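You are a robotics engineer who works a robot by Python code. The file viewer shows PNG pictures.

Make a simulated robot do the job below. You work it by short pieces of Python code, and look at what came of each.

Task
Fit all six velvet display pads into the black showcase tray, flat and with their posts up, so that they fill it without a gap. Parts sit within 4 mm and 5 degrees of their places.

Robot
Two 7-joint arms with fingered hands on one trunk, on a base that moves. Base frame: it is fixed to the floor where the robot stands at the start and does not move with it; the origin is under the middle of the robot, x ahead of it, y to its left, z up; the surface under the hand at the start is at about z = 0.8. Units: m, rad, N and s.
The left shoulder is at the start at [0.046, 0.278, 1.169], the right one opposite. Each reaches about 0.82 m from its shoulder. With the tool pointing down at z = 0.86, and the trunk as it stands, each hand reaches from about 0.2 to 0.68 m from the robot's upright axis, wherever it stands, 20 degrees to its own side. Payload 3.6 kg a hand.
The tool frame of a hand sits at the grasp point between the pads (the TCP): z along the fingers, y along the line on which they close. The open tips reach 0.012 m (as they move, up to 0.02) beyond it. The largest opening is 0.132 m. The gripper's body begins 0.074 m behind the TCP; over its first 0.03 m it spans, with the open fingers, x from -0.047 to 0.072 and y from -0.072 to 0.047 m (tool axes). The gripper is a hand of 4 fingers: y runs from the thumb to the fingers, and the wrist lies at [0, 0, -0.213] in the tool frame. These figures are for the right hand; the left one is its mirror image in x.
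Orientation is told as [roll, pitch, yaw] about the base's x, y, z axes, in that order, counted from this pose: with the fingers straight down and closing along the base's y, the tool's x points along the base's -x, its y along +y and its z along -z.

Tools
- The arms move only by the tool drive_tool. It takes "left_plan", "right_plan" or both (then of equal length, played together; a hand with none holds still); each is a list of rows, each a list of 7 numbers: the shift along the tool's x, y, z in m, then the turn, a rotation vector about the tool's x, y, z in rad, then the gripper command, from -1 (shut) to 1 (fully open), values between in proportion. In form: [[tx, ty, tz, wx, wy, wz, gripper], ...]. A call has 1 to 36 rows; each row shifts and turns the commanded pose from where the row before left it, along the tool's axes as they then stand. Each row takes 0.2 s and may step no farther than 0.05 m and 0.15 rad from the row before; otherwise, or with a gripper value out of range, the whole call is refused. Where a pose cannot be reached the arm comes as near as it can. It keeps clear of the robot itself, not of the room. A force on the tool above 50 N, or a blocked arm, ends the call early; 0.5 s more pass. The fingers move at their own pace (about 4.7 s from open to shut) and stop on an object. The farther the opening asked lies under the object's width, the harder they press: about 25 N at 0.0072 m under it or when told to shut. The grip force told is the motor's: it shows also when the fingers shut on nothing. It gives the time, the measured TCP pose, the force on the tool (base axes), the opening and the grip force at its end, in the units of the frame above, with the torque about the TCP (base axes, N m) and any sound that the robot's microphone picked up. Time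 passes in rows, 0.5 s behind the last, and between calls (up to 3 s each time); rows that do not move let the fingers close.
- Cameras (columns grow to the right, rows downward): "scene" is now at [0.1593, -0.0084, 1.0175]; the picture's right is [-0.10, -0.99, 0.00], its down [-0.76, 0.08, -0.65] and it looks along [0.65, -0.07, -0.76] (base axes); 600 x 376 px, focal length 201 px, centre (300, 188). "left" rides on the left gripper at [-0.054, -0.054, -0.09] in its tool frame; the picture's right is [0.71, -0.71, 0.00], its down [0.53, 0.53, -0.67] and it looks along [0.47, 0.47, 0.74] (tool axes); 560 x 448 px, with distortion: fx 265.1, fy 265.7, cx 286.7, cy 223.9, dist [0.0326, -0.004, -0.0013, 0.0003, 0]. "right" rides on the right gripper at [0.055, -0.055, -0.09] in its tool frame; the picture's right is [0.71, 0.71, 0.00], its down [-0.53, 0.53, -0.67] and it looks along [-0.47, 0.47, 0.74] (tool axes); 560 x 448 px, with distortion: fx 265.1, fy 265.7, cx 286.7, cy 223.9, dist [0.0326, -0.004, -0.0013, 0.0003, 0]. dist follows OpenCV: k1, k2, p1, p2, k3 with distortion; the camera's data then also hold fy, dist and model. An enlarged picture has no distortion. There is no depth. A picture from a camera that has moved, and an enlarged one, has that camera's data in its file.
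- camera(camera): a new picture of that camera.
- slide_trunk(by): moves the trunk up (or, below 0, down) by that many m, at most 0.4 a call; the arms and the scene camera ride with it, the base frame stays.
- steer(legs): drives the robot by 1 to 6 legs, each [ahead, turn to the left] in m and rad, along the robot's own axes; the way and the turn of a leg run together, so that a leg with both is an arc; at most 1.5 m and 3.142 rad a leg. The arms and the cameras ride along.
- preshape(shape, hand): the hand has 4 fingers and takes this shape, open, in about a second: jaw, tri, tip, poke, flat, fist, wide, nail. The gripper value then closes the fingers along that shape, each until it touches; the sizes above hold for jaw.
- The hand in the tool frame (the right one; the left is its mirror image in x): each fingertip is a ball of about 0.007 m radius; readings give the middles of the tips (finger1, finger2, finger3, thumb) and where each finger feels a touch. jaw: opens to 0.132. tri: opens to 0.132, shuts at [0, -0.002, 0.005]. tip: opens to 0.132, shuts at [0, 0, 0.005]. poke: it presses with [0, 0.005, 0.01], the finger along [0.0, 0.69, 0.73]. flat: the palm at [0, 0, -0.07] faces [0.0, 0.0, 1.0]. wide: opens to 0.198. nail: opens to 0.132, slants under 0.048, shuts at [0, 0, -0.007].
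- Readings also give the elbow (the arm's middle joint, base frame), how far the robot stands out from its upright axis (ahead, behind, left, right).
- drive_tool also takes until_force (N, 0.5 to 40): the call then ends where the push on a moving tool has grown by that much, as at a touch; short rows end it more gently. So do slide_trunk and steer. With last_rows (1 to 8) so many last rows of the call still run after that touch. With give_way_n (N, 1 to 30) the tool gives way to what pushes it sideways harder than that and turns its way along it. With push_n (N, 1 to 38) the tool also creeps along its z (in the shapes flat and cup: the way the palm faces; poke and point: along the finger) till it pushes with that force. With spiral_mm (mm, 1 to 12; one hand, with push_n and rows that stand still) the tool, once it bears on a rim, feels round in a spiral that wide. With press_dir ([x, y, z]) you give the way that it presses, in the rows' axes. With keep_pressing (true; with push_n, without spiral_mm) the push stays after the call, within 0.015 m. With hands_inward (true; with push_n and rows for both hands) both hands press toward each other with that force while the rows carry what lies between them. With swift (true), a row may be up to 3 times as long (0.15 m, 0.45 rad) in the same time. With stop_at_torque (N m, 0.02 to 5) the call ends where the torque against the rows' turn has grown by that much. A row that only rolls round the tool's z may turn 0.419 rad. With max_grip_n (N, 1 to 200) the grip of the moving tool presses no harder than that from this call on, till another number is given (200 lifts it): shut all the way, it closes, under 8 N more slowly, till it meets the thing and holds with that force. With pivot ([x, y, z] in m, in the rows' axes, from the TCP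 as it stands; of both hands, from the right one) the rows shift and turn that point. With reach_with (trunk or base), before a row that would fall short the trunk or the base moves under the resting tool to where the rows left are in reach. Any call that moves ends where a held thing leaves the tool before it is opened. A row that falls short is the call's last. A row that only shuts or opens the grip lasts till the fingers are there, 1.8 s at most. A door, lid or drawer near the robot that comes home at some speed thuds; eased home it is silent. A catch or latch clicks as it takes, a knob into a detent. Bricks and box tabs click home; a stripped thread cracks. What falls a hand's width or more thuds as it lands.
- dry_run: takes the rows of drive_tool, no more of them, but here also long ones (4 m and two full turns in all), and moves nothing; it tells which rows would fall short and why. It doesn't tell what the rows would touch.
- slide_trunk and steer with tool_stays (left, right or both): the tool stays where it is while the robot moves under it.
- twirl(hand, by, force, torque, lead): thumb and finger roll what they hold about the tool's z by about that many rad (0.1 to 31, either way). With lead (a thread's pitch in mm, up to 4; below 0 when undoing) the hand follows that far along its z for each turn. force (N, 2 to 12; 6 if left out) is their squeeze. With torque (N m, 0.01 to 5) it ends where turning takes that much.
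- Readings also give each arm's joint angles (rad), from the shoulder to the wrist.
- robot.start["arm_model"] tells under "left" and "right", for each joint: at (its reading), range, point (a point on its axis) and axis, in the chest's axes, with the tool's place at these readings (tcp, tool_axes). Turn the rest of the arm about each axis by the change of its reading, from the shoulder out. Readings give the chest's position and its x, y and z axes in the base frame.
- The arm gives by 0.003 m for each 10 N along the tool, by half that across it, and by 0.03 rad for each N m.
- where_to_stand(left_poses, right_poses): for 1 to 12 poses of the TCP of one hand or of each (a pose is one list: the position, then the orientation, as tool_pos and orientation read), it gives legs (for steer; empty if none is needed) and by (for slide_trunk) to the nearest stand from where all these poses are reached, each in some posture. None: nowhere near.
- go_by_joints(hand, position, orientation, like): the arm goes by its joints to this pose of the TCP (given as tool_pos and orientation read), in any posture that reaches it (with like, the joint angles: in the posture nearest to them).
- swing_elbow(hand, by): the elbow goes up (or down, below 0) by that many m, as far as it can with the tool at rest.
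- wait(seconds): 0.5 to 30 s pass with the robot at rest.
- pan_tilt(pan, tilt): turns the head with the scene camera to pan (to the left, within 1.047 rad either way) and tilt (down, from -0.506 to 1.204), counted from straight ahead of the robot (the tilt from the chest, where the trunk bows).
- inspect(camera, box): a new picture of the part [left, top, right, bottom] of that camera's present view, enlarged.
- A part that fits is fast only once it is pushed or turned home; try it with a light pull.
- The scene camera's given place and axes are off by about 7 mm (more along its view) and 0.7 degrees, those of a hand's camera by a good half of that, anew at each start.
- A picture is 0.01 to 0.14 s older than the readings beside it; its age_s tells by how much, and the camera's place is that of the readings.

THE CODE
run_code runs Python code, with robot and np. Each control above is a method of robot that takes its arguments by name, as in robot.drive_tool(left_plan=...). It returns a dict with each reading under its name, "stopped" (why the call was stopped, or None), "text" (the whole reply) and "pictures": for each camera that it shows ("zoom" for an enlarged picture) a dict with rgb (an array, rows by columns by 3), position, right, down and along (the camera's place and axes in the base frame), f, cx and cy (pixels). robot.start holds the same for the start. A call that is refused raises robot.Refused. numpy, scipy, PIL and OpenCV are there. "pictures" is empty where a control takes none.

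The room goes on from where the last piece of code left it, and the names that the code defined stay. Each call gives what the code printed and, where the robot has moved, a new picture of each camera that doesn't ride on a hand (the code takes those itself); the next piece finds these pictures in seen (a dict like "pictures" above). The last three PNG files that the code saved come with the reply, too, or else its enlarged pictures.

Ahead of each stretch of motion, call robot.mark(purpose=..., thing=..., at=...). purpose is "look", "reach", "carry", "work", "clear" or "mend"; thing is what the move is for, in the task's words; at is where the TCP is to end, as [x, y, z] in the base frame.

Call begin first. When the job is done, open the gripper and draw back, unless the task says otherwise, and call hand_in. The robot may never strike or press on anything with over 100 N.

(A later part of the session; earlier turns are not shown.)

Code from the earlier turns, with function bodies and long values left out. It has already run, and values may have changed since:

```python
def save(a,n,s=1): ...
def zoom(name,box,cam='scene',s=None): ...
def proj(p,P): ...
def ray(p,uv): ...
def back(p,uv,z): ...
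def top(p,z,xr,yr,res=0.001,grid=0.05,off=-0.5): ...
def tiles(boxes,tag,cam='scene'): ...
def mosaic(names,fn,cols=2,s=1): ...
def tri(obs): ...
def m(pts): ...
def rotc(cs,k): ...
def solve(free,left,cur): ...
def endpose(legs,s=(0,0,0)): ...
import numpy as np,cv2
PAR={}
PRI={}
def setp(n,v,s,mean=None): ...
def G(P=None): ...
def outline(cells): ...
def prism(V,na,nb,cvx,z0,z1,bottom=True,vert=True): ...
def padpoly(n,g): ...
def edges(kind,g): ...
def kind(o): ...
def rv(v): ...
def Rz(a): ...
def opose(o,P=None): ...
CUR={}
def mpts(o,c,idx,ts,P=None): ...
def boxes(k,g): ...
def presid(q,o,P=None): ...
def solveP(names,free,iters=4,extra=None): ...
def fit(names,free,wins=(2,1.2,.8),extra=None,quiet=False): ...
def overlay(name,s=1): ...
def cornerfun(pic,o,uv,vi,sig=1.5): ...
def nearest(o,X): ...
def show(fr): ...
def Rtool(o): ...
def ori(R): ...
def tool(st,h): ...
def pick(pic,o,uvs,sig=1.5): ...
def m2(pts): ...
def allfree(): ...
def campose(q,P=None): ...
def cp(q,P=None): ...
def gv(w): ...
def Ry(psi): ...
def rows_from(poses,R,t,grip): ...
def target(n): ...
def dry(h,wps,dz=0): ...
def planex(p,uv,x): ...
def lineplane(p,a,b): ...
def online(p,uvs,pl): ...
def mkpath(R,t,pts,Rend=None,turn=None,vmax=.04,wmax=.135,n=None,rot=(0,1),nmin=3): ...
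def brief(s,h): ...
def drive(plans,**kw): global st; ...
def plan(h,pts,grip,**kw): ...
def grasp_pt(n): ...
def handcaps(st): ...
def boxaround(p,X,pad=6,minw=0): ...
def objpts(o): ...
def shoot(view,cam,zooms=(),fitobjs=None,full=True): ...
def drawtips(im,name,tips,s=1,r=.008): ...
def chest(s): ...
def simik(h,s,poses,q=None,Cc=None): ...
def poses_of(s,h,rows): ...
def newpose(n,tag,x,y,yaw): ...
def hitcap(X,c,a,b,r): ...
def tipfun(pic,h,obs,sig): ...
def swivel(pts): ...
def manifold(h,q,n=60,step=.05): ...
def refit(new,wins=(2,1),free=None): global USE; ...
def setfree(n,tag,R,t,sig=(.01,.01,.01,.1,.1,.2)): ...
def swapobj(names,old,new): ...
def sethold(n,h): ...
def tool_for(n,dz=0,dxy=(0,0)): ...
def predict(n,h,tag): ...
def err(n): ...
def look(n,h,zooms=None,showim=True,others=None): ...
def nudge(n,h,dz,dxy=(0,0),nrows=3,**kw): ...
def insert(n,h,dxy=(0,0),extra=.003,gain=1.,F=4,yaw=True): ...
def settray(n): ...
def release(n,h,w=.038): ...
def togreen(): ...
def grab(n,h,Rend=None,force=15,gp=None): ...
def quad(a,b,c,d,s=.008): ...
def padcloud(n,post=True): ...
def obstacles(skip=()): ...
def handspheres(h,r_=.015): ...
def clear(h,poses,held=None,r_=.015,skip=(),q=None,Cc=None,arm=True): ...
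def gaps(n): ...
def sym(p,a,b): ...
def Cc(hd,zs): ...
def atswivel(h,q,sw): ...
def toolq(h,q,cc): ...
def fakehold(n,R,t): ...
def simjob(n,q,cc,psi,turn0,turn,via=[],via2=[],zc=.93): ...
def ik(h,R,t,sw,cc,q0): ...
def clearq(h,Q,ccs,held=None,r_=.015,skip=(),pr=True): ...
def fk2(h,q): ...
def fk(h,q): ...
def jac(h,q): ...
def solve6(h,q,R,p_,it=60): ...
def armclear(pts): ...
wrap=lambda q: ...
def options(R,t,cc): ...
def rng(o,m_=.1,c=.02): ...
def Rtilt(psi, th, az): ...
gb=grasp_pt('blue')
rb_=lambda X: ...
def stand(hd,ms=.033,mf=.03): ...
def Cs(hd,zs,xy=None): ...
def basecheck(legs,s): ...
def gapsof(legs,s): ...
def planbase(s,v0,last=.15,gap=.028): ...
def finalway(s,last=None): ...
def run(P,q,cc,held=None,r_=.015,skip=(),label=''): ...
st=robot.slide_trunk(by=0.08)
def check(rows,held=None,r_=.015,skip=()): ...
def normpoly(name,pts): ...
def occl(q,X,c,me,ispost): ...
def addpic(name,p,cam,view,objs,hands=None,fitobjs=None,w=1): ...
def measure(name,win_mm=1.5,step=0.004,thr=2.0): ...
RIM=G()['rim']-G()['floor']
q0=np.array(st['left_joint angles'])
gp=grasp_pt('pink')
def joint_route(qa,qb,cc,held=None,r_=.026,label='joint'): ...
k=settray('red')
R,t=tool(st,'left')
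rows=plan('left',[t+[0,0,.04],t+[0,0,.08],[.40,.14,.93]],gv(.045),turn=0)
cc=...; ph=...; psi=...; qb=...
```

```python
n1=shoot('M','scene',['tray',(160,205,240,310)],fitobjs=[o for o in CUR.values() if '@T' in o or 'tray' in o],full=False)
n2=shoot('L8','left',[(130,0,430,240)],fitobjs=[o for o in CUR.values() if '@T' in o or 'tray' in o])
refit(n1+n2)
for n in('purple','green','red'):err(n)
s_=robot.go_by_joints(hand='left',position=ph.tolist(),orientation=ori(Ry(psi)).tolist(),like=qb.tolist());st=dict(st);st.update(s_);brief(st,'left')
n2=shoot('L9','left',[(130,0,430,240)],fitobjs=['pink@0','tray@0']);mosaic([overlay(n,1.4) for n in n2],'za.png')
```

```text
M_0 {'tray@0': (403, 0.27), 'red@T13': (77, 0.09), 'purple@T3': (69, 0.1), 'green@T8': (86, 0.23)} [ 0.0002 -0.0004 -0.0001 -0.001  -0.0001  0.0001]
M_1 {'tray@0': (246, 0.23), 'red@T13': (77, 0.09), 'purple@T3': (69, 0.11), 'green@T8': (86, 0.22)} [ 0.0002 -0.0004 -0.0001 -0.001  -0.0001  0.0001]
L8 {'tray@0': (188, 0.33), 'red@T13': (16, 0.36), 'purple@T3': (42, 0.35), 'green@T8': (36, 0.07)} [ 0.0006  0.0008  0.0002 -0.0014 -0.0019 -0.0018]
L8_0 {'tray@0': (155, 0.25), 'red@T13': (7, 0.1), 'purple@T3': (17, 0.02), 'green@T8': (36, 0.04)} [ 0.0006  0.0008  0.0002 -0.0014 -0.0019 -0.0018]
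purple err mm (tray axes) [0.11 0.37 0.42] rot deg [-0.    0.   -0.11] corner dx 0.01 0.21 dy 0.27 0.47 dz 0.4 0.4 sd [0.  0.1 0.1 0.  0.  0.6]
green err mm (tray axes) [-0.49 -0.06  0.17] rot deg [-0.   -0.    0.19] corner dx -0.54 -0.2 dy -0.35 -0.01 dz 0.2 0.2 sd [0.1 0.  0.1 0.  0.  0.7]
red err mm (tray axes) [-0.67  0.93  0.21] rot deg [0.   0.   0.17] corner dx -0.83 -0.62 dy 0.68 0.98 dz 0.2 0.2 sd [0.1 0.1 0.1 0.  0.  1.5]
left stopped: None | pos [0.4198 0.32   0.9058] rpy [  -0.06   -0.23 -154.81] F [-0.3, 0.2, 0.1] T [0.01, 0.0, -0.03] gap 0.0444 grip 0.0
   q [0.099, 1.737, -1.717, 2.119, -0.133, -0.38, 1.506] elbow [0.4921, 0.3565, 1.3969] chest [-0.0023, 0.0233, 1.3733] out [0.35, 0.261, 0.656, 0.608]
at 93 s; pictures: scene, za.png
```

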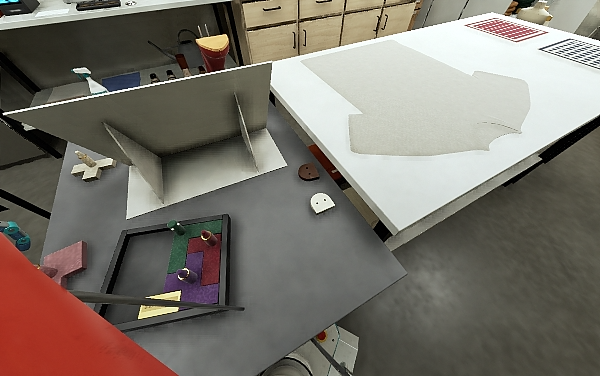

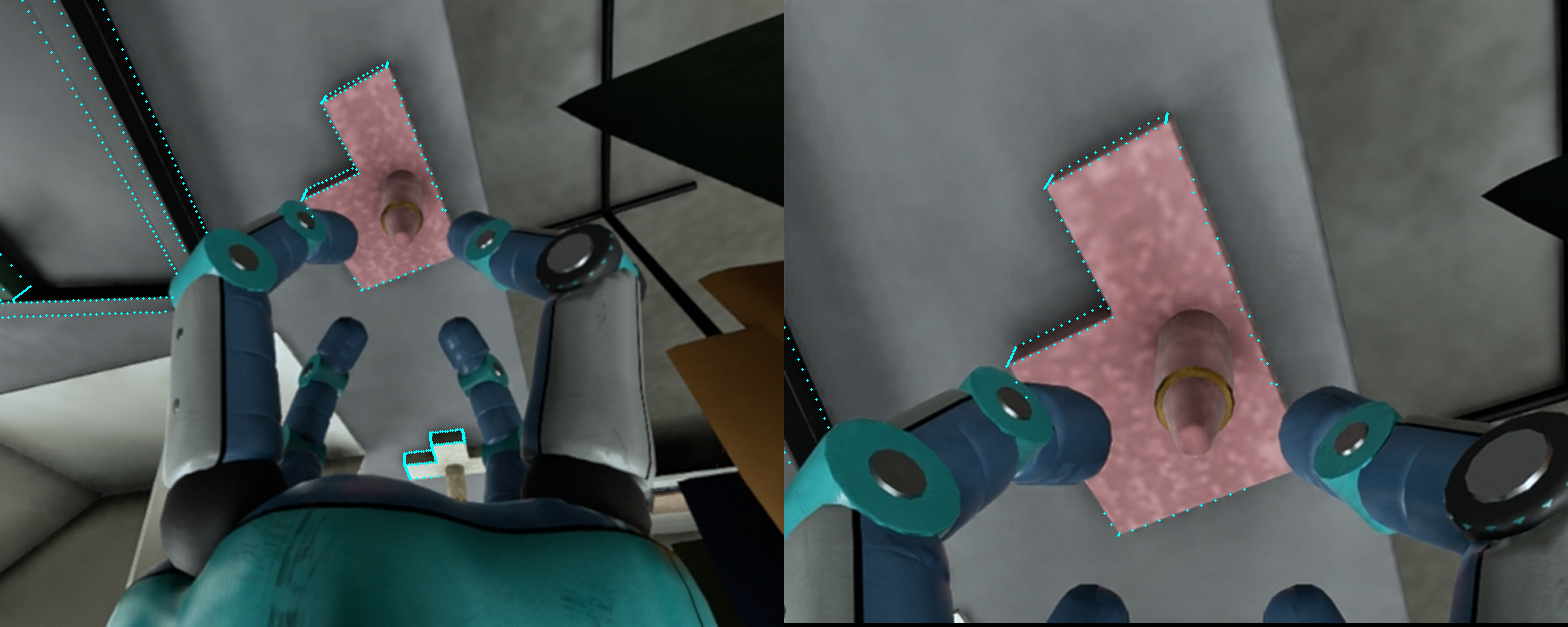

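```python
refit(n2);grab('pink','left',Ry(215),force=18)
assert st['left_finger_force']>8 and .011<st['left_finger_gap']<.02
Rg,tg=tool_for('pink',RIM+.007,(-.001,0));R,t=tool(st,'left')
rows=plan('left',[t+[0,0,.03],t+[0,0,.055],[tg[0],tg[1],.89],tg],-1,Rend=Rg,turn=-112,rot=(.1,.72))
if check(rows,'pink'):
    robot.mark(purpose='carry',thing='pink velvet display pad',at=tool_for('pink')[1].tolist())
    drive({'left':rows});nn=look('pink','left');gaps('pink')
```

```text
L9 {'pink@0': (91, 0.35), 'tray@0': (107, 0.18)} [-0.0002  0.0013  0.0001  0.0038 -0.0026  0.0002]
L9_0 {'pink@0': (97, 0.23), 'tray@0': (8, 0.02)} [-0.0002  0.0013  0.0001  0.0038 -0.0026  0.0002]
left stopped: None | pos [0.4159 0.3208 0.8313] rpy [   0.06    0.29 -144.96] F [0.4, -0.9, -0.2] T [-0.02, 0.0, 0.02] gap 0.0153 grip 17.6
   q [0.021, 1.503, -1.632, 1.881, -0.112, -0.386, 1.663] elbow [0.4878, 0.3556, 1.3225] chest [-0.0021, 0.0232, 1.3733] out [0.35, 0.261, 0.653, 0.608]
[[-0.0132, 0.0003, 0.0043], [0.0011, 0.0134, 0.0051], [0.0139, 0.0005, 0.0053], [-0.0003, -0.0144, 0.0038]] [[-0.0092, 0.0001, 0.0049], [0.0003, 0.0094, 0.0051], [0.0103, -0.0003, 0.005], [-0.0007, -0.0106, 0.0057]]
H24 {'pink@g': (27, 0.13)}
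H24_0 {'pink@g': (29, 0.15)}
[-0.001   0.0013 -0.     -0.      0.      0.0257]
in hand [0.0018 0.     0.0334] axis [ 0.005  0.001 -1.   ] yaw 29.22
 20 sign 0.059 rack 0.042 mg [1.17 0.92 0.3  0.31 2.61 1.31 1.34] err 0.000 dq 0.14 sw 21 q [ 0.87  1.25 -2.23  2.13  0.25 -0.69 -0.18] {'hand-tray': 0.027, 'pad-tray': 0.007, 'hand-green': 0.028, 'pad-green': 0.007}
every row is in reach
left stopped: None | pos [0.4026 0.1399 0.8666] rpy [  0.11   0.11 101.93] F [0.2, -0.1, -0.2] T [0.0, -0.02, 0.01] gap 0.0153 grip 18.0
   q [0.798, 1.299, -2.128, 2.145, 0.305, -0.712, -0.281] elbow [0.5452, 0.2292, 1.3154] chest [-0.002, 0.0229, 1.3733] out [0.351, 0.261, 0.638, 0.608]
   S25_0 {'pink': (82, 0.1), 'tray': (18, 0.2), 'green': (26, 0.19)} [ 0.5  0.   0.1 -0.2 -0.5  0.5]
   S25_1 {'pink': (84, 0.09), 'tray': (346, 0.21), 'red': (77, 0.08), 'purple': (69, 0.12), 'green': (85, 0.23)} [ 0.5  0.   0.1 -0.2 -0.5  0.5]
   H25 {'pink': (30, 0.13), 'tray': (244, 0.31), 'red': (13, 0.34)} [-0.4 -1.1  0.9 -2.8  0.2 -1.6]
   H25_0 {'pink': (29, 0.08), 'tray': (102, 0.38)} [-0.4 -1.1  0.9 -2.8  0.2 -1.6]
pink err mm (tray axes) [-0.19  3.74 23.63] rot deg [ 0.7  -0.6   0.21] corner dx -0.38 -0.0 dy 3.56 3.8 dz 22.5 24.4 sd [0.1 0.1 0.1 2.6 3.5 1.6]
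in hand [-0.0002  0.0006  0.0328] axis [ 0.0076  0.0171 -0.9998] yaw 28.97
  gaps pink {'far': 1.51, 'left': -2.21, 'green': 5.64}
at 101 s; pictures: scene, za.png
```

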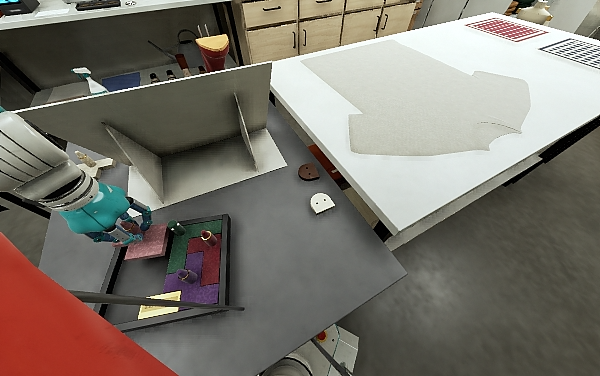

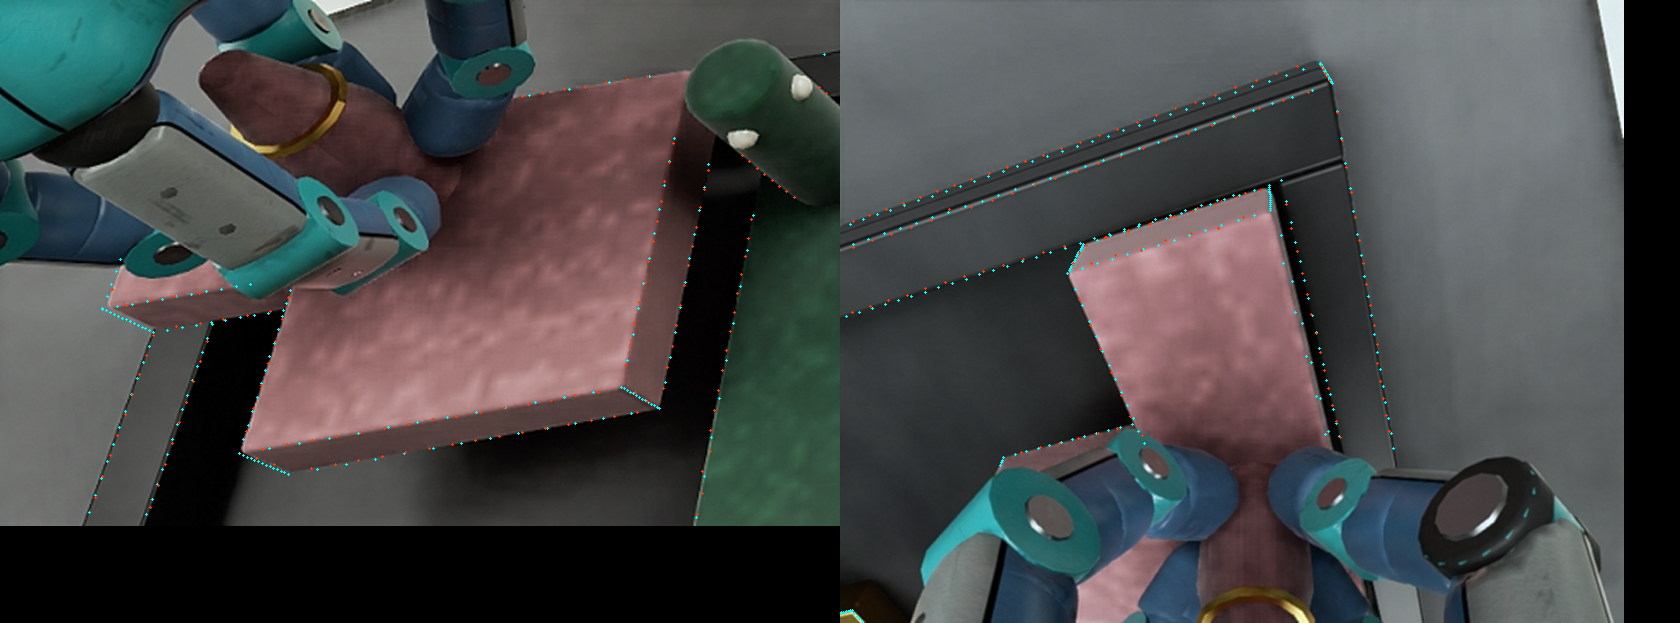

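```python
PAR[CUR['pink']][3:5]*=.6;sethold('pink','left')
nudge('pink','left',RIM+.003,(0,0));nn=look('pink','left');gaps('pink')
```

```text
in hand [-0.0002  0.0006  0.0328] axis [ 0.0054  0.0111 -0.9999] yaw 28.97
left stopped: None | pos [0.3999 0.1355 0.8583] rpy [  0.4    0.52 101.36] F [-0.3, 0.7, -0.9] T [-0.02, 0.0, -0.02] gap 0.0153 grip 17.9
   q [0.792, 1.278, -2.121, 2.122, 0.304, -0.7, -0.281] elbow [0.545, 0.2219, 1.3116] chest [-0.002, 0.023, 1.3733] out [0.351, 0.261, 0.636, 0.608]
   S26_0 {'pink': (78, 0.1), 'tray': (23, 0.17), 'green': (34, 0.14)} [ 0.5  0.   0.1 -0.4 -0.5  0.7]
   S26_1 {'pink': (79, 0.08), 'tray': (346, 0.21), 'red': (77, 0.07), 'purple': (69, 0.11), 'green': (84, 0.17)} [ 0.5  0.   0.1 -0.4 -0.5  0.7]
   H26 {'pink': (29, 0.12), 'tray': (207, 0.26), 'red': (16, 0.26), 'purple': (3, 0.57)} [-0.9  0.1  1.  -2.7  1.5 -0.6]
   H26_0 {'pink': (28, 0.08), 'tray': (96, 0.25)} [-0.9  0.1  1.  -2.7  1.5 -0.6]
pink err mm (tray axes) [ 0.58 -1.5  17.9 ] rot deg [-0.02 -0.75 -0.51] corner dx 0.13 1.03 dy -1.64 -1.05 dz 17.2 18.1 sd [0.1 0.1 0.1 2.7 3.8 1.5]
in hand [ 0.0008 -0.0012  0.0302] axis [ 0.0024  0.0183 -0.9998] yaw 29.12
  gaps pink {'far': 0.47, 'left': 2.94, 'green': 0.21}
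at 102 s; pictures: scene, za.png
```

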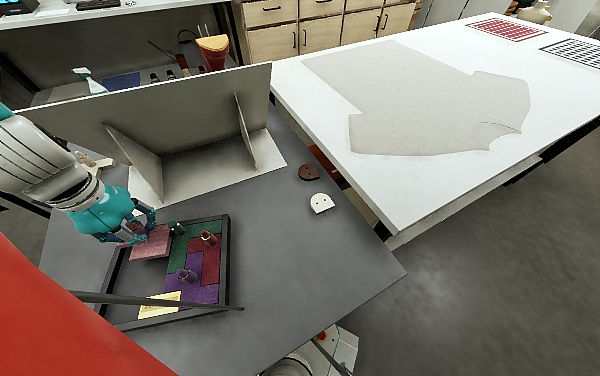

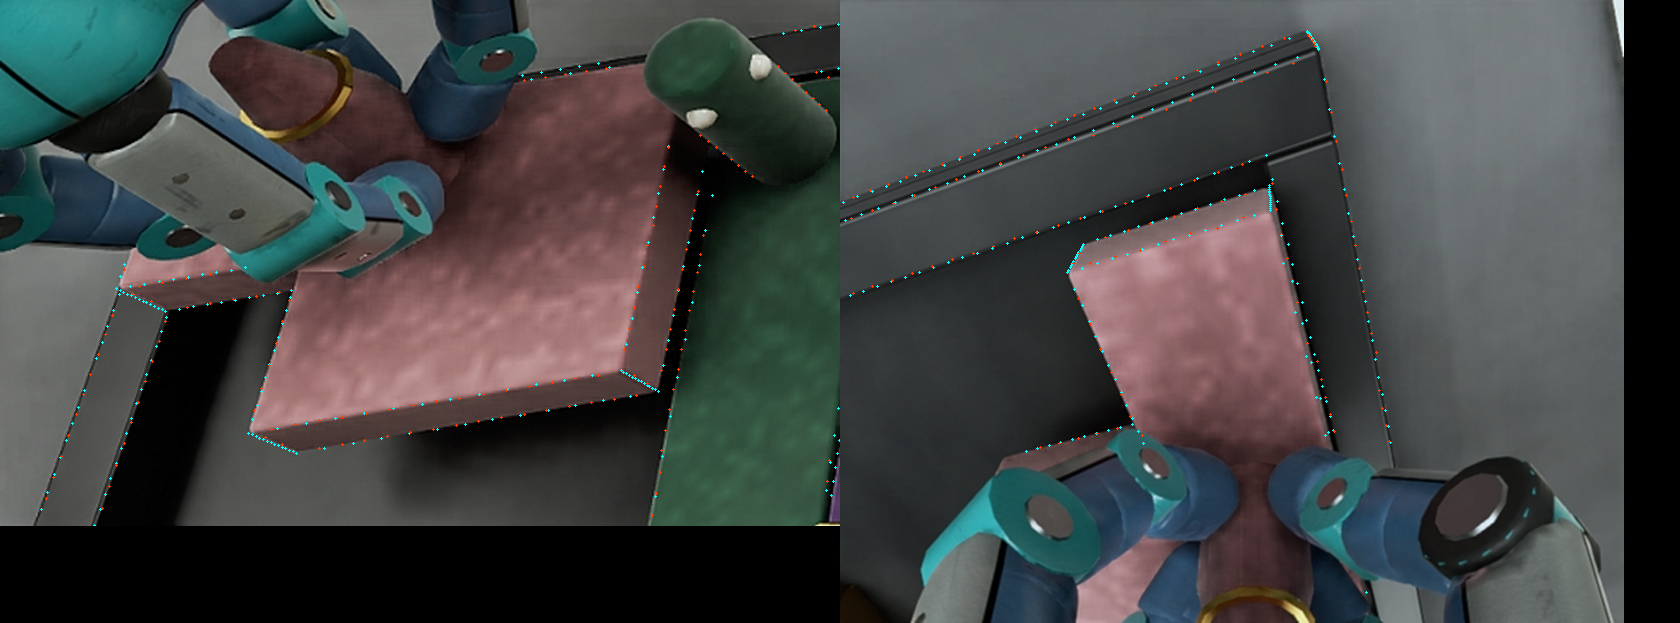

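```python
insert('pink','left',(.0002,-.0001));nn=look('pink','left');gaps('pink')
```

```text
left stopped: stopped in row 7 (left hand): the force on the tool changed by as much as was asked; the commanded pose now lies on the row's line, as far along as the tool got | pos [0.3987 0.136  0.8432] rpy [  0.34   0.46 101.81] F [-0.7, 0.7, 0.4] T [0.05, 0.03, -0.02] gap 0.0154 grip 17.7
   q [0.75, 1.234, -2.101, 2.061, 0.29, -0.686, -0.26] elbow [0.5409, 0.2208, 1.2953] chest [-0.0023, 0.0229, 1.3733] out [0.35, 0.261, 0.631, 0.608]
   S27_0 {'pink': (66, 0.08), 'tray': (30, 0.19), 'red': (4, 0.12), 'purple': (5, 0.03), 'green': (48, 0.12)} [ 0.5 -0.1  0.2 -0.5 -0.6  0.6]
   S27_1 {'pink': (66, 0.08), 'tray': (353, 0.21), 'red': (77, 0.09), 'purple': (69, 0.12), 'green': (86, 0.2)} [ 0.5 -0.1  0.2 -0.5 -0.6  0.6]
   H27 {'pink': (21, 0.11), 'tray': (203, 0.22), 'red': (17, 0.16), 'purple': (3, 0.42), 'green': (6, 0.37)} [-0.7 -0.4  1.1 -3.7  2.1 -1.3]
   H27_0 {'pink': (22, 0.09), 'tray': (86, 0.26)} [-0.7 -0.4  1.1 -3.7  2.1 -1.3]
pink err mm (tray axes) [-1.53 -1.04  0.39] rot deg [ 0.08 -0.28 -0.05] corner dx -1.57 -1.48 dy -1.06 -1.0 dz 0.1 0.5 sd [0.1 0.1 0.1 2.8 3.9 1.6]
in hand [ 0.0001 -0.0006  0.0327] axis [ 0.0068  0.011  -0.9999] yaw 29.12
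  gaps pink {'far': 2.98, 'left': 2.61, 'green': 0.79}
at 104 s; pictures: scene, za.png
```

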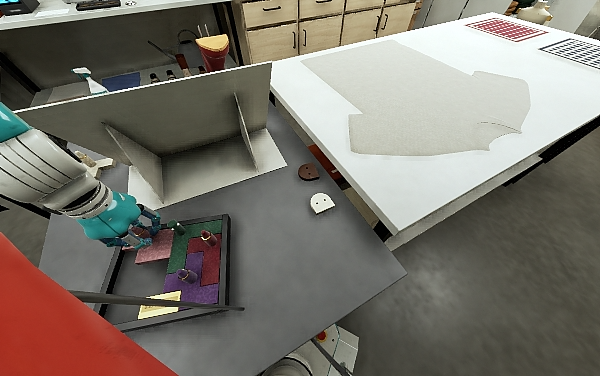

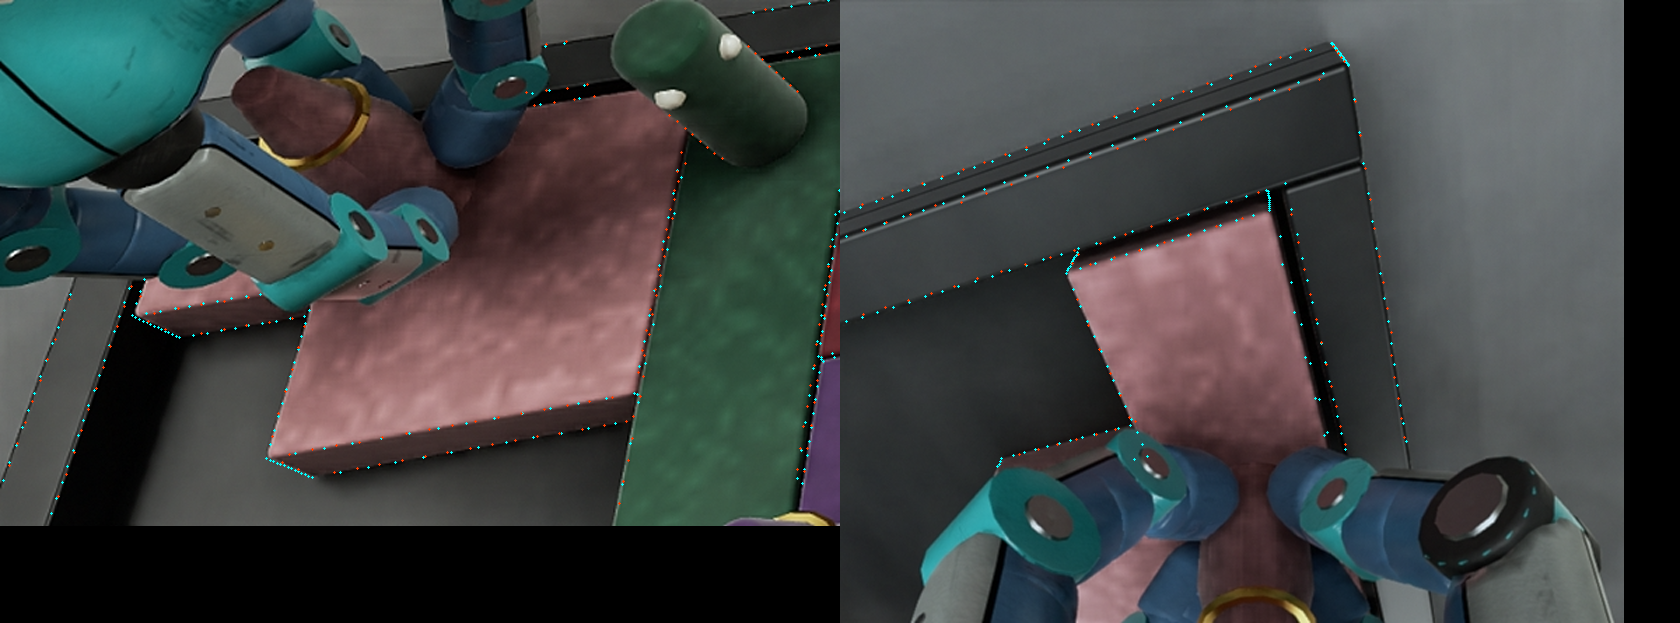

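```python
def slide(n,h,dxy,yaw=0,F=3,dz=0):
    R,t=tool(st,h);d=opose(CUR['tray'])[0]@[*dxy,dz];N=max(2,int(np.ceil(np.linalg.norm(d)/.001)))
    drive({h:rows_from([(Rz(np.radians(yaw)*(i+1)/N)@R,t+d*(i+1)/N) for i in range(N)],R,t,-1)},until_force=F)
slide('pink','left',(.0027,0));nn=look('pink','left');gaps('pink')
```

```text
left stopped: None | pos [0.4014 0.136  0.8433] rpy [  0.4    0.52 101.93] F [-2.9, -0.5, -0.6] T [0.02, 0.0, 0.02] gap 0.0154 grip 18.2
   q [0.756, 1.237, -2.105, 2.056, 0.295, -0.675, -0.265] elbow [0.5395, 0.222, 1.2965] chest [-0.0023, 0.0229, 1.3733] out [0.35, 0.261, 0.631, 0.609]
   S28_0 {'pink': (66, 0.11), 'tray': (32, 0.18), 'red': (4, 0.14), 'purple': (5, 0.04), 'green': (48, 0.12)} [ 0.6 -0.   0.1 -0.4 -0.7  0.7]
   S28_1 {'pink': (66, 0.08), 'tray': (355, 0.21), 'red': (77, 0.09), 'purple': (69, 0.1), 'green': (84, 0.23)} [ 0.6 -0.   0.1 -0.4 -0.7  0.7]
   H28 {'pink': (20, 0.06), 'tray': (202, 0.22), 'red': (16, 0.16), 'purple': (1, 0.39), 'green': (6, 0.3)} [-0.9 -0.4  0.  -3.9  0.9 -1. ]
   H28_0 {'pink': (21, 0.07), 'tray': (85, 0.25)} [-0.9 -0.4  0.  -3.9  0.9 -1. ]
pink err mm (tray axes) [ 0.74 -0.55  0.38] rot deg [ 0.04 -0.14  0.1 ] corner dx 0.66 0.83 dy -0.63 -0.52 dz 0.2 0.5 sd [0.1 0.1 0.1 2.7 3.8 1.6]
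in hand [ 0.0002 -0.0003  0.0328] axis [ 0.0083  0.0095 -0.9999] yaw 29.08
  gaps pink {'far': 0.67, 'left': 2.1, 'green': 1.32}
at 105 s; pictures: scene, za.png
```

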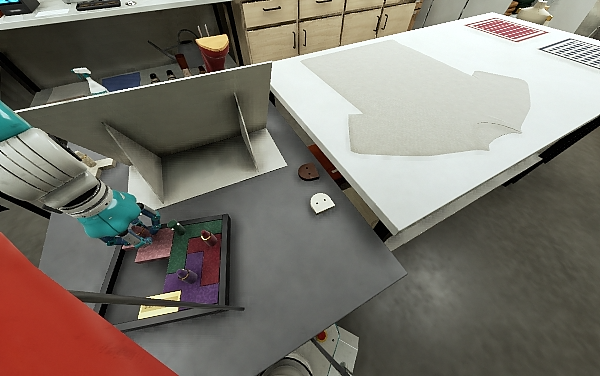

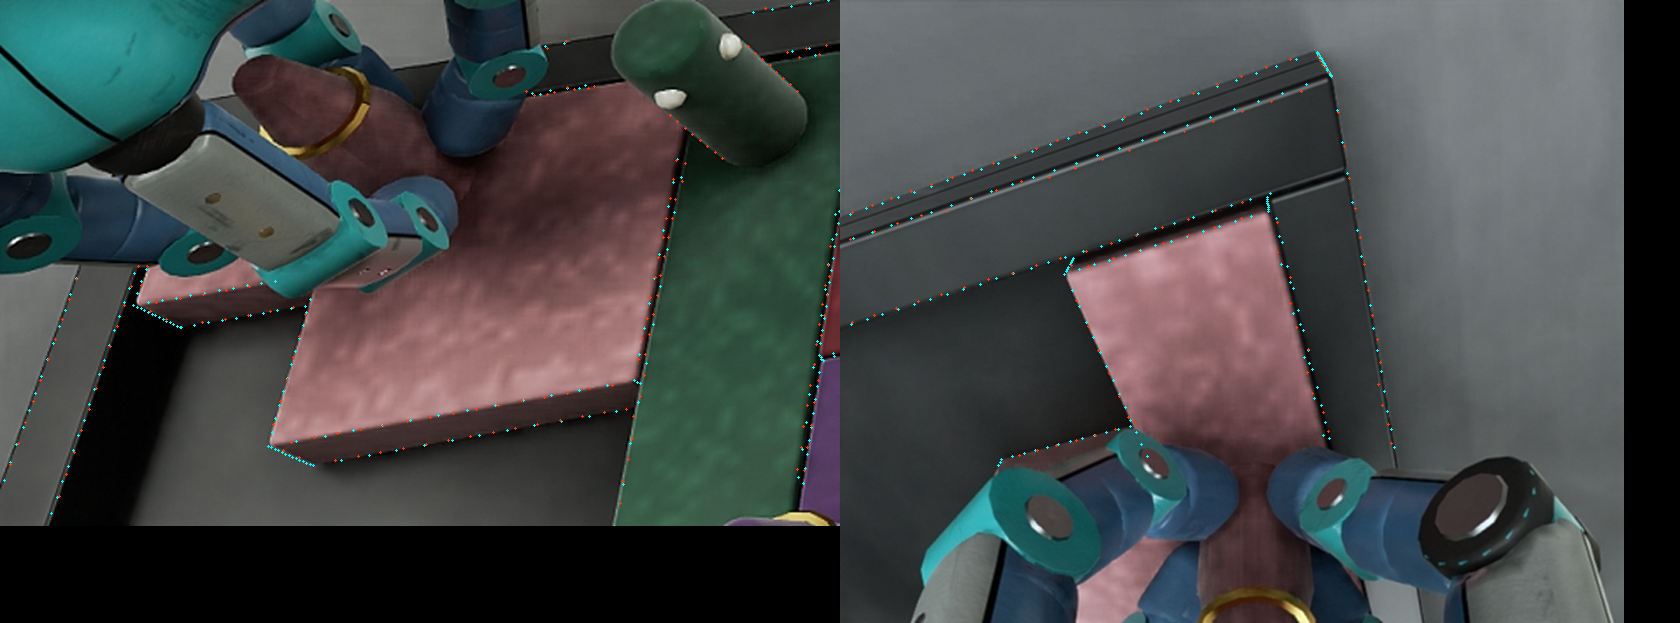

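```python
q0=np.array(st['left_joint angles']);cc=chest(st);R,t=tool(st,'left');S=cc[0]@fk('left',q0)[2][1]+cc[1];print(S)
def bluegrasp(psi,th,az):
    Rb_=Rtilt(psi,th,az);Ro,to=opose(CUR['blue']);return Rb_,to+[0,0,G()['h']+.020]-Rb_[:,2]*.005
az=np.degrees(np.arctan2(*(gb-S)[[1,0]]));print(az)
for th,drop in((23,.21),(25,.19),(28,.18)):
  for psi in(az-45,az+45):
    print('==',th,drop,psi);Rb_,tb=bluegrasp(psi,th,az);up=np.array([0,0,drop]);c2=(cc[0],cc[1]-up)
    q=run(mkpath(R,t,[t+[0,0,.04],t+[0,0,.07],[.42,.31,.95],[.62,.34,1.02],tb+up+[0,0,.05]],Rend=Rb_,rot=(.15,1)),q0,cc,r_=.028,skip=['pink'],label='reach')
    q=run(mkpath(Rb_,tb+[0,0,.05],[tb]),q,c2,skip=['blue'],label='down');qg=q
    print('    sign gap by swivel',[(int(o[0]),round(o[2],3)) for o in options(Rb_,tb,c2)[::3] if -10<o[0]<110])
    fakehold('blue',Rb_,tb);Rg,tg=tool_for('blue',RIM+.005)
    q=run(mkpath(Rb_,tb+up,[[.7,.34,1.0],[.45,.33,.95],[tg[0],tg[1],.94],tg+[0,0,.03],tg],Rend=Rg,turn=81,rot=(.3,.85)),q,cc,'blue',label='carry')
```

```text
[0.2436 0.1626 1.38  ]
5.87851051136431
== 23 0.21 -39.12148948863569
reach 26 sign 0.054 rack 0.036 mg [1.7  0.52 0.12 0.2  1.04 1.06 0.  ] err 0.001 dq 0.37 sw 71 q [ 0.55  1.49 -0.88  0.76  1.62 -0.94 -3.  ] {'hand-tray': 0.019, 'hand-green': 0.022}
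down 4 sign 0.019 rack 0.131 mg [1.67 1.11 1.73 0.57 1.26 1.05 0.  ] err 0.000 dq 0.07 sw 75 q [ 0.53  1.35 -0.82  0.6   1.58 -0.91 -3.  ] {}
    sign gap by swivel [(11, np.float64(0.038)), (24, np.float64(0.036)), (36, np.float64(0.034)), (49, np.float64(0.03)), (62, np.float64(0.025)), (77, np.float64(0.02)), (93, np.float64(0.013))]
carry 24 sign 0.089 rack 0.035 mg [0.96 0.62 1.38 0.08 1.26 0.32 0.  ] err 0.000 dq 0.48 sw 105 q [ 0.01  0.97 -1.18  2.17  0.56 -1.61 -1.83] {'hand-sign': 0.021, 'hand-tray': 0.027, 'pad-tray': 0.005, 'pad-pink': 0.006, 'pad-purple': 0.005, 'pad-green': 0.006}
== 23 0.21 50.87851051136431
reach 21 sign 0.054 rack 0.039 mg [1.79 0.51 0.25 0.2  0.95 1.16 0.  ] err 0.000 dq 0.36 sw 57 q [ 0.75  1.53 -1.3   0.76  1.87 -0.85 -3.  ] {'hand-tray': 0.018, 'hand-green': 0.022}
down 4 sign 0.024 rack 0.137 mg [1.74 1.06 1.36 0.59 1.04 1.15 0.  ] err 0.000 dq 0.08 sw 67 q [ 0.59  1.39 -1.01  0.62  1.72 -0.85 -3.  ] {}
    sign gap by swivel [(5, np.float64(0.038)), (18, np.float64(0.037)), (30, np.float64(0.035)), (43, np.float64(0.032)), (55, np.float64(0.028)), (69, np.float64(0.023)), (85, np.float64(0.017)), (102, np.float64(0.008))]
carry 24 sign 0.089 rack 0.031 mg [0.91 0.62 1.43 0.08 1.17 0.3  0.  ] err 0.000 dq 0.52 sw 106 q [-0.02  0.96 -1.14  2.17  0.54 -1.62 -0.29] {'hand-tray': 0.027, 'pad-tray': 0.005, 'pad-pink': 0.006, 'pad-purple': 0.005, 'pad-green': 0.006}
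== 25 0.19 -39.12148948863569
reach 26 sign 0.054 rack 0.036 mg [1.68 0.52 0.11 0.2  1.05 1.16 0.  ] err 0.001 dq 0.35 sw 67 q [ 0.53  1.49 -0.94  0.79  1.63 -0.85 -3.  ] {'hand-tray': 0.019, 'hand-green': 0.022}
down 4 sign 0.025 rack 0.127 mg [1.64 1.11 1.69 0.59 1.26 1.15 0.  ] err 0.000 dq 0.06 sw 72 q [ 0.5   1.34 -0.86  0.63  1.58 -0.81 -3.  ] {}
    sign gap by swivel [(10, np.float64(0.043)), (22, np.float64(0.042)), (34, np.float64(0.04)), (47, np.float64(0.036)), (60, np.float64(0.03)), (75, np.float64(0.024)), (91, np.float64(0.016)), (109, np.float64(0.006))]
carry 24 sign 0.080 rack 0.051 mg [1.26 0.63 0.99 0.08 1.27 0.42 0.  ] err 0.000 dq 0.47 sw 93 q [ 0.26  1.   -1.46  2.16  0.67 -1.52 -1.66] {'hand-sign': 0.02, 'hand-tray': 0.027, 'pad-tray': 0.005, 'pad-pink': 0.006, 'pad-purple': 0.005, 'pad-green': 0.006}
== 25 0.19 50.87851051136431
reach 21 sign 0.054 rack 0.038 mg [1.8  0.51 0.25 0.19 0.97 1.25 0.  ] err 0.000 dq 0.33 sw 54 q [ 0.72  1.52 -1.34  0.79  1.86 -0.75 -3.  ] {'hand-tray': 0.018, 'hand-green': 0.021}
down 4 sign 0.029 rack 0.135 mg [1.71 1.07 1.31 0.6  1.04 1.25 0.  ] err 0.000 dq 0.08 sw 64 q [ 0.56  1.37 -1.05  0.64  1.72 -0.76 -3.  ] {}
    sign gap by swivel [(8, np.float64(0.044)), (20, np.float64(0.042)), (32, np.float64(0.04)), (45, np.float64(0.037)), (58, np.float64(0.032)), (72, np.float64(0.025)), (88, np.float64(0.017)), (106, np.float64(0.008))]
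carry 24 sign 0.088 rack 0.033 mg [0.92 0.63 1.42 0.09 1.18 0.26 0.  ] err 0.000 dq 0.51 sw 108 q [-0.    0.94 -1.14  2.15  0.57 -1.66 -0.29] {'hand-tray': 0.027, 'pad-tray': 0.005, 'pad-pink': 0.006, 'pad-purple': 0.005, 'pad-green': 0.006}
== 28 0.18 -39.12148948863569
reach 26 sign 0.054 rack 0.036 mg [1.7  0.53 0.11 0.2  1.08 1.29 0.  ] err 0.001 dq 0.36 sw 60 q [ 0.55  1.52 -1.09  0.87  1.65 -0.72 -3.  ] {'hand-tray': 0.019, 'hand-green': 0.022}
down 4 sign 0.036 rack 0.121 mg [1.63 1.08 1.56 0.68 1.26 1.27 0.  ] err 0.000 dq 0.09 sw 66 q [ 0.48  1.37 -0.96  0.71  1.58 -0.7  -3.  ] {}
    sign gap by swivel [(3, np.float64(0.052)), (14, np.float64(0.051)), (25, np.float64(0.05)), (36, np.float64(0.047)), (48, np.float64(0.043)), (61, np.float64(0.038)), (76, np.float64(0.031)), (93, np.float64(0.022))]
carry 24 sign 0.073 rack 0.054 mg [1.48 0.65 0.51 0.1  1.29 0.55 0.  ] err 0.000 dq 0.45 sw 80 q [ 0.56  0.96 -1.8   2.13  0.8  -1.38 -1.48] {'hand-sign': 0.017, 'hand-tray': 0.027, 'pad-tray': 0.005, 'pad-pink': 0.006, 'pad-purple': 0.005, 'pad-green': 0.006}
== 28 0.18 50.87851051136431
reach 21 sign 0.054 rack 0.038 mg [1.83 0.51 0.25 0.19 1.02 1.29 0.  ] err 0.000 dq 0.30 sw 49 q [ 0.75  1.54 -1.44  0.86  1.84 -0.64 -3.  ] {'hand-tray': 0.018, 'hand-green': 0.021}
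down 4 sign 0.039 rack 0.132 mg [1.72 1.05 1.19 0.68 1.05 1.36 0.  ] err 0.000 dq 0.07 sw 57 q [ 0.57  1.39 -1.17  0.71  1.73 -0.64 -3.  ] {}
    sign gap by swivel [(12, np.float64(0.052)), (23, np.float64(0.05)), (35, np.float64(0.048)), (47, np.float64(0.044)), (59, np.float64(0.039)), (74, np.float64(0.032)), (90, np.float64(0.023)), (109, np.float64(0.012))]
carry 24 sign 0.085 rack 0.039 mg [1.01 0.65 1.3  0.11 1.18 0.23 0.  ] err 0.000 dq 0.42 sw 108 q [ 0.07  0.93 -1.2   2.12  0.63 -1.68 -0.25] {'hand-tray': 0.027, 'pad-tray': 0.005, 'pad-pink': 0.006, 'pad-purple': 0.005, 'pad-green': 0.006}
at 105 s; pictures: none, as the robot has not moved
```

```python
import warnings;warnings.filterwarnings('ignore')
th,drop=25,.19;up=np.array([0,0,drop]);c2=(cc[0],cc[1]-up)
for psi in(az+45,):
  for sw in(18,28):
    print('==',psi,sw);Rb_,tb=bluegrasp(psi,th,az)
    qa=run(mkpath(R,t,[t+[0,0,.04],t+[0,0,.07],[.42,.28,.94],[.48,.315,.95]],Rend=Ry(85),rot=(.15,1)),q0,cc,r_=.028,skip=['pink'],label='reach')
    qb,e=ik('left',Rb_,tb+up+[0,0,.05],sw,cc,[.8,1.4,-2,.8,-.6,.4,-.3]);joint_route(qa,qb,cc,r_=.03)
    q=run(mkpath(Rb_,tb+[0,0,.05],[tb]),qb,c2,skip=['blue'],label='down')
    fakehold('blue',Rb_,tb);Rg,tg=tool_for('blue',RIM+.005)
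    q=run(mkpath(Rb_,tb,[tb+[0,0,.03]]),q,c2,'blue',label='lift')
    for mid,tn,s2 in(([.52,.33,.96],20,10),([.47,.33,.96],40,15),([.43,.33,.96],60,20)):
        Rm=Rz(np.radians(tn))@Rb_;qm,e=ik('left',Rm,np.array(mid),s2,cc,[.3,1.7,-1.8,2.1,0,-.8,-.3]);joint_route(q,qm,cc,'blue',r_=.015,label=' back')
        run(mkpath(Rm,np.array(mid),[[.36,.27,.95],[tg[0],tg[1],.93],tg+[0,0,.03],tg],Rend=Rg,turn=81-tn,rot=(0,.7)),qm,cc,'blue',label='   carry')
```

```text
== 50.87851051136431 18
reach 9 sign 0.054 rack 0.056 mg [1.93 0.68 0.11 0.21 2.54 1.29 1.97] err 0.000 dq 0.16 sw 4 q [ 0.95  1.89 -2.46  2.07  0.32 -0.2  -1.03] {'hand-tray': 0.018, 'hand-green': 0.022}
joint sign 0.094 rack 0.056 tilt 25 min [0.48  0.229 0.94 ] max [0.896 0.315 1.076] mid [0.711 0.28  0.958] q [ 1.26  1.45 -2.42  0.78 -0.48  0.55 -0.56] {}
down 4 sign 0.043 rack 0.181 mg [1.75 1.14 0.16 0.6  2.4  1.46 2.36] err 0.000 dq 0.07 sw 14 q [ 1.04  1.34 -2.3   0.63 -0.36  0.53 -0.64] {}
lift 3 sign 0.050 rack 0.181 mg [1.8  1.16 0.19 0.63 2.43 1.47 2.38] err 0.000 dq 0.06 sw 16 q [ 1.17  1.41 -2.38  0.73 -0.43  0.54 -0.59] {}
 back sign 0.068 rack 0.037 tilt 25 min [0.52  0.229 0.901] max [0.896 0.33  1.056] mid [0.693 0.294 0.901] q [-0.36  1.83 -1.09  2.2   0.07 -0.8  -1.03] {'hand-cream': 0.028, 'pad-cream': 0.004}
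   carry 14 sign 0.106 rack 0.021 mg [0.8  0.75 1.48 0.06 2.25 0.22 1.98] err 0.000 dq 0.14 sw 113 q [-0.08  0.91 -1.05  2.15  0.53 -1.7  -0.36] {'hand-tray': 0.027, 'pad-tray': 0.005, 'pad-pink': 0.006, 'pad-purple': 0.005, 'pad-green': 0.006}
 back sign 0.042 rack 0.027 tilt 25 min [0.47  0.229 0.886] max [0.896 0.33  1.056] mid [0.677 0.276 0.887] q [-0.45  1.77 -0.96  2.31  0.27 -0.99 -0.86] {'pad-sign': 0.023, 'hand-cream': 0.016, 'pad-cream': 0.002}
   carry 11 sign 0.115 rack 0.011 mg [0.71 0.83 1.58 0.06 2.28 0.18 2.15] err 0.000 dq 0.14 sw 117 q [-0.14  0.88 -0.98  2.15  0.49 -1.73 -0.41] {'hand-tray': 0.027, 'pad-tray': 0.005, 'pad-pink': 0.006, 'pad-purple': 0.005, 'pad-green': 0.006}
 back sign 0.024 rack 0.022 tilt 25 min [0.43  0.228 0.877] max [0.896 0.33  1.056] mid [0.669 0.261 0.878] q [-0.45  1.72 -0.92  2.36  0.45 -1.08 -0.65] {'hand-sign': 0.035, 'pad-sign': 0.003, 'hand-cream': 0.01, 'pad-cream': 0.001}
   carry 10 sign 0.119 rack 0.011 mg [0.71 0.88 1.56 0.06 2.27 0.18 2.36] err 0.000 dq 0.14 sw 116 q [-0.12  0.89 -1.    2.15  0.51 -1.72 -0.39] {'hand-tray': 0.027, 'pad-tray': 0.005, 'pad-pink': 0.006, 'pad-purple': 0.005, 'pad-green': 0.006}
== 50.87851051136431 28
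reach 9 sign 0.054 rack 0.056 mg [1.93 0.68 0.11 0.21 2.54 1.29 1.97] err 0.000 dq 0.16 sw 4 q [ 0.95  1.89 -2.46  2.07  0.32 -0.2  -1.03] {'hand-tray': 0.018, 'hand-green': 0.022}
joint sign 0.092 rack 0.056 tilt 25 min [0.48  0.228 0.943] max [0.896 0.315 1.076] mid [0.72  0.256 0.965] q [ 1.15  1.49 -2.16  0.79 -0.74  0.59 -0.45] {'hand-sign': 0.046}
down 4 sign 0.041 rack 0.170 mg [1.85 1.09 0.42 0.6  2.15 1.43 2.46] err 0.000 dq 0.06 sw 24 q [ 0.96  1.37 -2.07  0.64 -0.61  0.56 -0.54] {}
lift 3 sign 0.049 rack 0.173 mg [1.89 1.12 0.44 0.63 2.18 1.44 2.48] err 0.000 dq 0.06 sw 26 q [ 1.07  1.45 -2.13  0.74 -0.68  0.57 -0.49] {}
 back sign 0.063 rack 0.037 tilt 26 min [0.52  0.229 0.916] max [0.896 0.33  1.056] mid [0.713 0.267 0.918] q [-0.36  1.83 -1.09  2.2   0.07 -0.8  -1.03] {'pad-sign': 0.034, 'hand-cream': 0.037, 'pad-cream': 0.014}
   carry 14 sign 0.106 rack 0.021 mg [0.8  0.75 1.48 0.06 2.25 0.22 1.98] err 0.000 dq 0.14 sw 113 q [-0.08  0.91 -1.05  2.15  0.53 -1.7  -0.36] {'hand-tray': 0.027, 'pad-tray': 0.005, 'pad-pink': 0.006, 'pad-purple': 0.005, 'pad-green': 0.006}
 back sign 0.036 rack 0.027 tilt 27 min [0.47  0.223 0.903] max [0.896 0.33  1.056] mid [0.699 0.247 0.905] q [-0.45  1.77 -0.96  2.31  0.27 -0.99 -0.86] {'hand-sign': 0.036, 'pad-sign': 0.006, 'hand-cream': 0.03, 'pad-cream': 0.001}
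   carry 11 sign 0.115 rack 0.011 mg [0.71 0.83 1.58 0.06 2.28 0.18 2.15] err 0.000 dq 0.14 sw 117 q [-0.14  0.88 -0.98  2.15  0.49 -1.73 -0.41] {'hand-tray': 0.027, 'pad-tray': 0.005, 'pad-pink': 0.006, 'pad-purple': 0.005, 'pad-green': 0.006}
 back sign 0.018 rack 0.022 tilt 28 min [0.43  0.211 0.894] max [0.896 0.33  1.056] mid [0.691 0.232 0.897] q [-0.45  1.72 -0.92  2.36  0.45 -1.08 -0.65] {'hand-sign': 0.021, 'pad-sign': 0.002, 'hand-cream': 0.031, 'pad-cream': 0.001}
   carry 10 sign 0.119 rack 0.011 mg [0.71 0.88 1.56 0.06 2.27 0.18 2.36] err 0.000 dq 0.14 sw 116 q [-0.12  0.89 -1.    2.15  0.51 -1.72 -0.39] {'hand-tray': 0.027, 'pad-tray': 0.005, 'pad-pink': 0.006, 'pad-purple': 0.005, 'pad-green': 0.006}
at 105 s; pictures: none, as the robot has not moved
```

```python
release('pink','left');k=settray('pink');PRI[k][1][3:5]=1e-5;R,t=tool(st,'left');psi=az+45;Rb_,tb=bluegrasp(psi,th,az)
rows=plan('left',[t+[0,0,.045],t+[0,0,.075],[.42,.28,.94],[.48,.315,.95]],gv(.045),Rend=Ry(85),rot=(.2,1))
if check(rows,r_=.028,skip=['pink']):
    robot.mark(purpose='reach',thing='blue velvet display pad',at=tb.tolist())
    drive({'left':rows});cc=chest(st)
    qb,e=ik('left',Rb_,tb+up+[0,0,.05],24,cc,[.8,1.4,-2,.8,-.6,.4,-.3]);print(e);joint_route(np.array(st['left_joint angles']),qb,cc,r_=.03)
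    n1=shoot('N','scene',['tray',(105,205,200,275)],fitobjs=[o for o in CUR.values() if '@T' in o or 'tray' in o],full=False);refit(n1)
    for n in('purple','green','red','pink'):err(n)
    mosaic([overlay(n,1.4) for n in n1],'za.png')
```

```text
left stopped: None | pos [0.4016 0.1379 0.842 ] rpy [  0.34   0.52 101.81] F [-0.7, -0.5, 0.3] T [0.0, -0.03, -0.02] gap 0.0374 grip 0.0
   q [0.754, 1.239, -2.105, 2.056, 0.293, -0.675, -0.265] elbow [0.5416, 0.2218, 1.2982] chest [-0.002, 0.0229, 1.3733] out [0.351, 0.261, 0.632, 0.608]
 10 sign 0.052 rack 0.056 mg [1.92 0.67 0.12 0.2  2.52 1.28 1.97] err 0.000 dq 0.15 sw 4 q [ 0.94  1.89 -2.45  2.07  0.32 -0.2  -1.03] {'hand-tray': 0.016, 'hand-green': 0.021}
every row is in reach
left stopped: None | pos [0.4785 0.3151 0.9494] rpy [ 0.34  0.11 85.31] F [-1.0, 0.3, 1.0] T [0.03, 0.01, -0.02] gap 0.0451 grip 0.0
   q [0.82, 1.902, -2.321, 2.079, 0.398, -0.195, -1.105] elbow [0.4895, 0.3482, 1.452] chest [-0.0023, 0.0233, 1.3733] out [0.35, 0.261, 0.667, 0.608]
4.211075932403219e-11
joint sign 0.092 rack 0.053 tilt 25 min [0.479 0.229 0.941] max [0.896 0.315 1.076] mid [0.713 0.264 0.959] q [ 1.2   1.47 -2.27  0.78 -0.64  0.57 -0.49] {'hand-sign': 0.048}
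N_0 {'tray@0': (384, 0.21), 'red@T13': (77, 0.09), 'pink@T19': (65, 0.08), 'purple@T3': (69, 0.1), 'green@T8': (84, 0.22)} [ 0.0004 -0.0003 -0.     -0.0011 -0.0004  0.0005]
N_1 {'tray@0': (89, 0.23), 'red@T13': (32, 0.12), 'pink@T19': (65, 0.06), 'purple@T3': (29, 0.13), 'green@T8': (68, 0.12)} [ 0.0004 -0.0003 -0.     -0.0011 -0.0004  0.0005]
purple err mm (tray axes) [0.1  0.36 0.3 ] rot deg [-0.    0.   -0.12] corner dx -0.01 0.2 dy 0.26 0.46 dz 0.3 0.3 sd [0.  0.1 0.1 0.  0.  0.6]
green err mm (tray axes) [-0.48 -0.05  0.12] rot deg [-0.   -0.    0.18] corner dx -0.53 -0.21 dy -0.32 0.0 dz 0.1 0.1 sd [0.1 0.  0.1 0.  0.  0.6]
red err mm (tray axes) [-0.69  0.94  0.14] rot deg [0.   0.   0.18] corner dx -0.85 -0.64 dy 0.68 0.99 dz 0.1 0.1 sd [0.1 0.1 0.1 0.  0.  1.2]
pink err mm (tray axes) [ 0.82 -0.47  0.11] rot deg [0.   0.   0.03] corner dx 0.8 0.84 dy -0.49 -0.46 dz 0.1 0.1 sd [0.2 0.2 0.3 0.  0.  1.9]
at 109 s; pictures: scene, za.png
```

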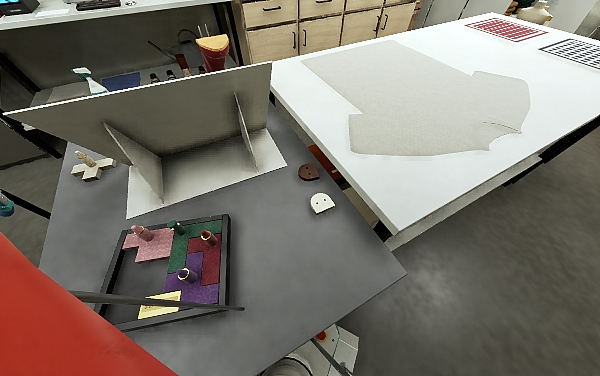

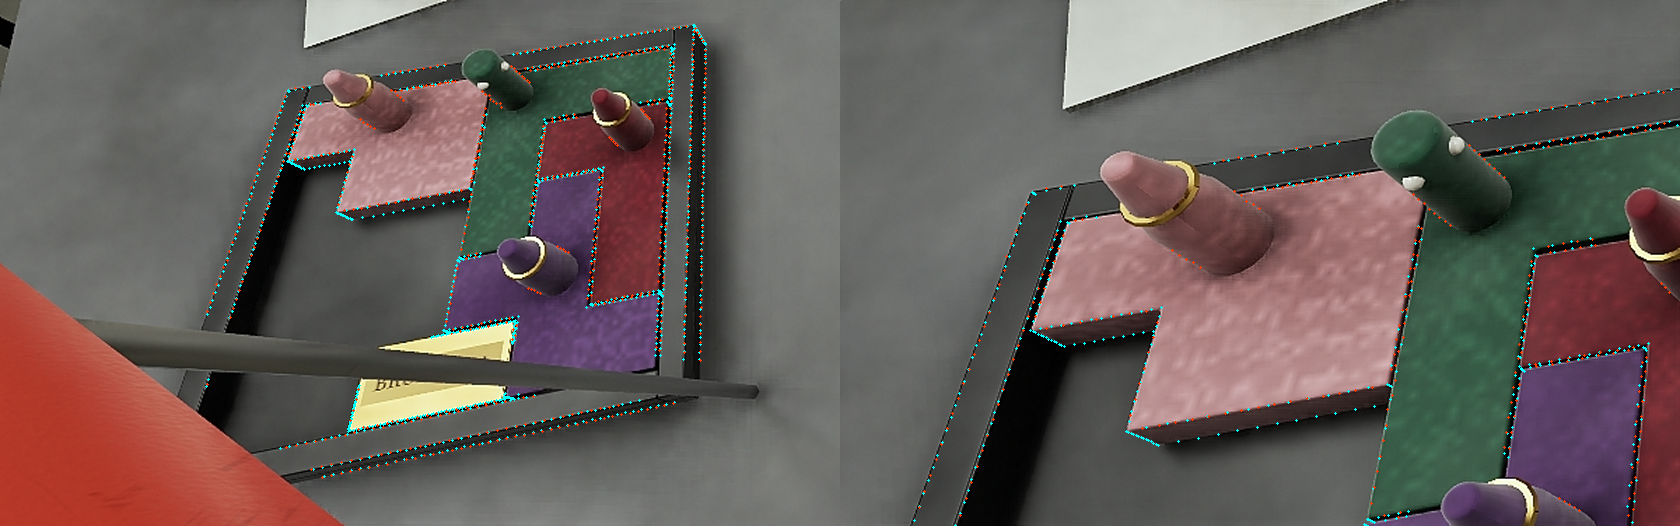

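```python
s_=robot.go_by_joints(hand='left',position=(tb+up+[0,0,.05]).tolist(),orientation=ori(Rb_).tolist(),like=qb.tolist());st=dict(st);st.update(s_);brief(st,'left')
n2=shoot('L10','left',['blue'],fitobjs=['blue@0','cream@0']);mosaic([overlay(n,1.4) for n in n2],'za.png')
zoom('zb',[0,0,240,150])
```

```text
left stopped: None | pos [0.8953 0.2274 1.0769] rpy [-18.22 -17.36  53.51] F [-0.2, -0.3, 0.0] T [-0.02, -0.02, -0.05] gap 0.0451 grip 0.0
   q [1.204, 1.487, -2.257, 0.801, -0.674, 0.572, -0.476] elbow [0.5516, 0.228, 1.4055] chest [-0.0019, 0.023, 1.3729] out [0.422, 0.261, 0.891, 0.608]
at 112 s; pictures: scene, za.png, zb.png
```

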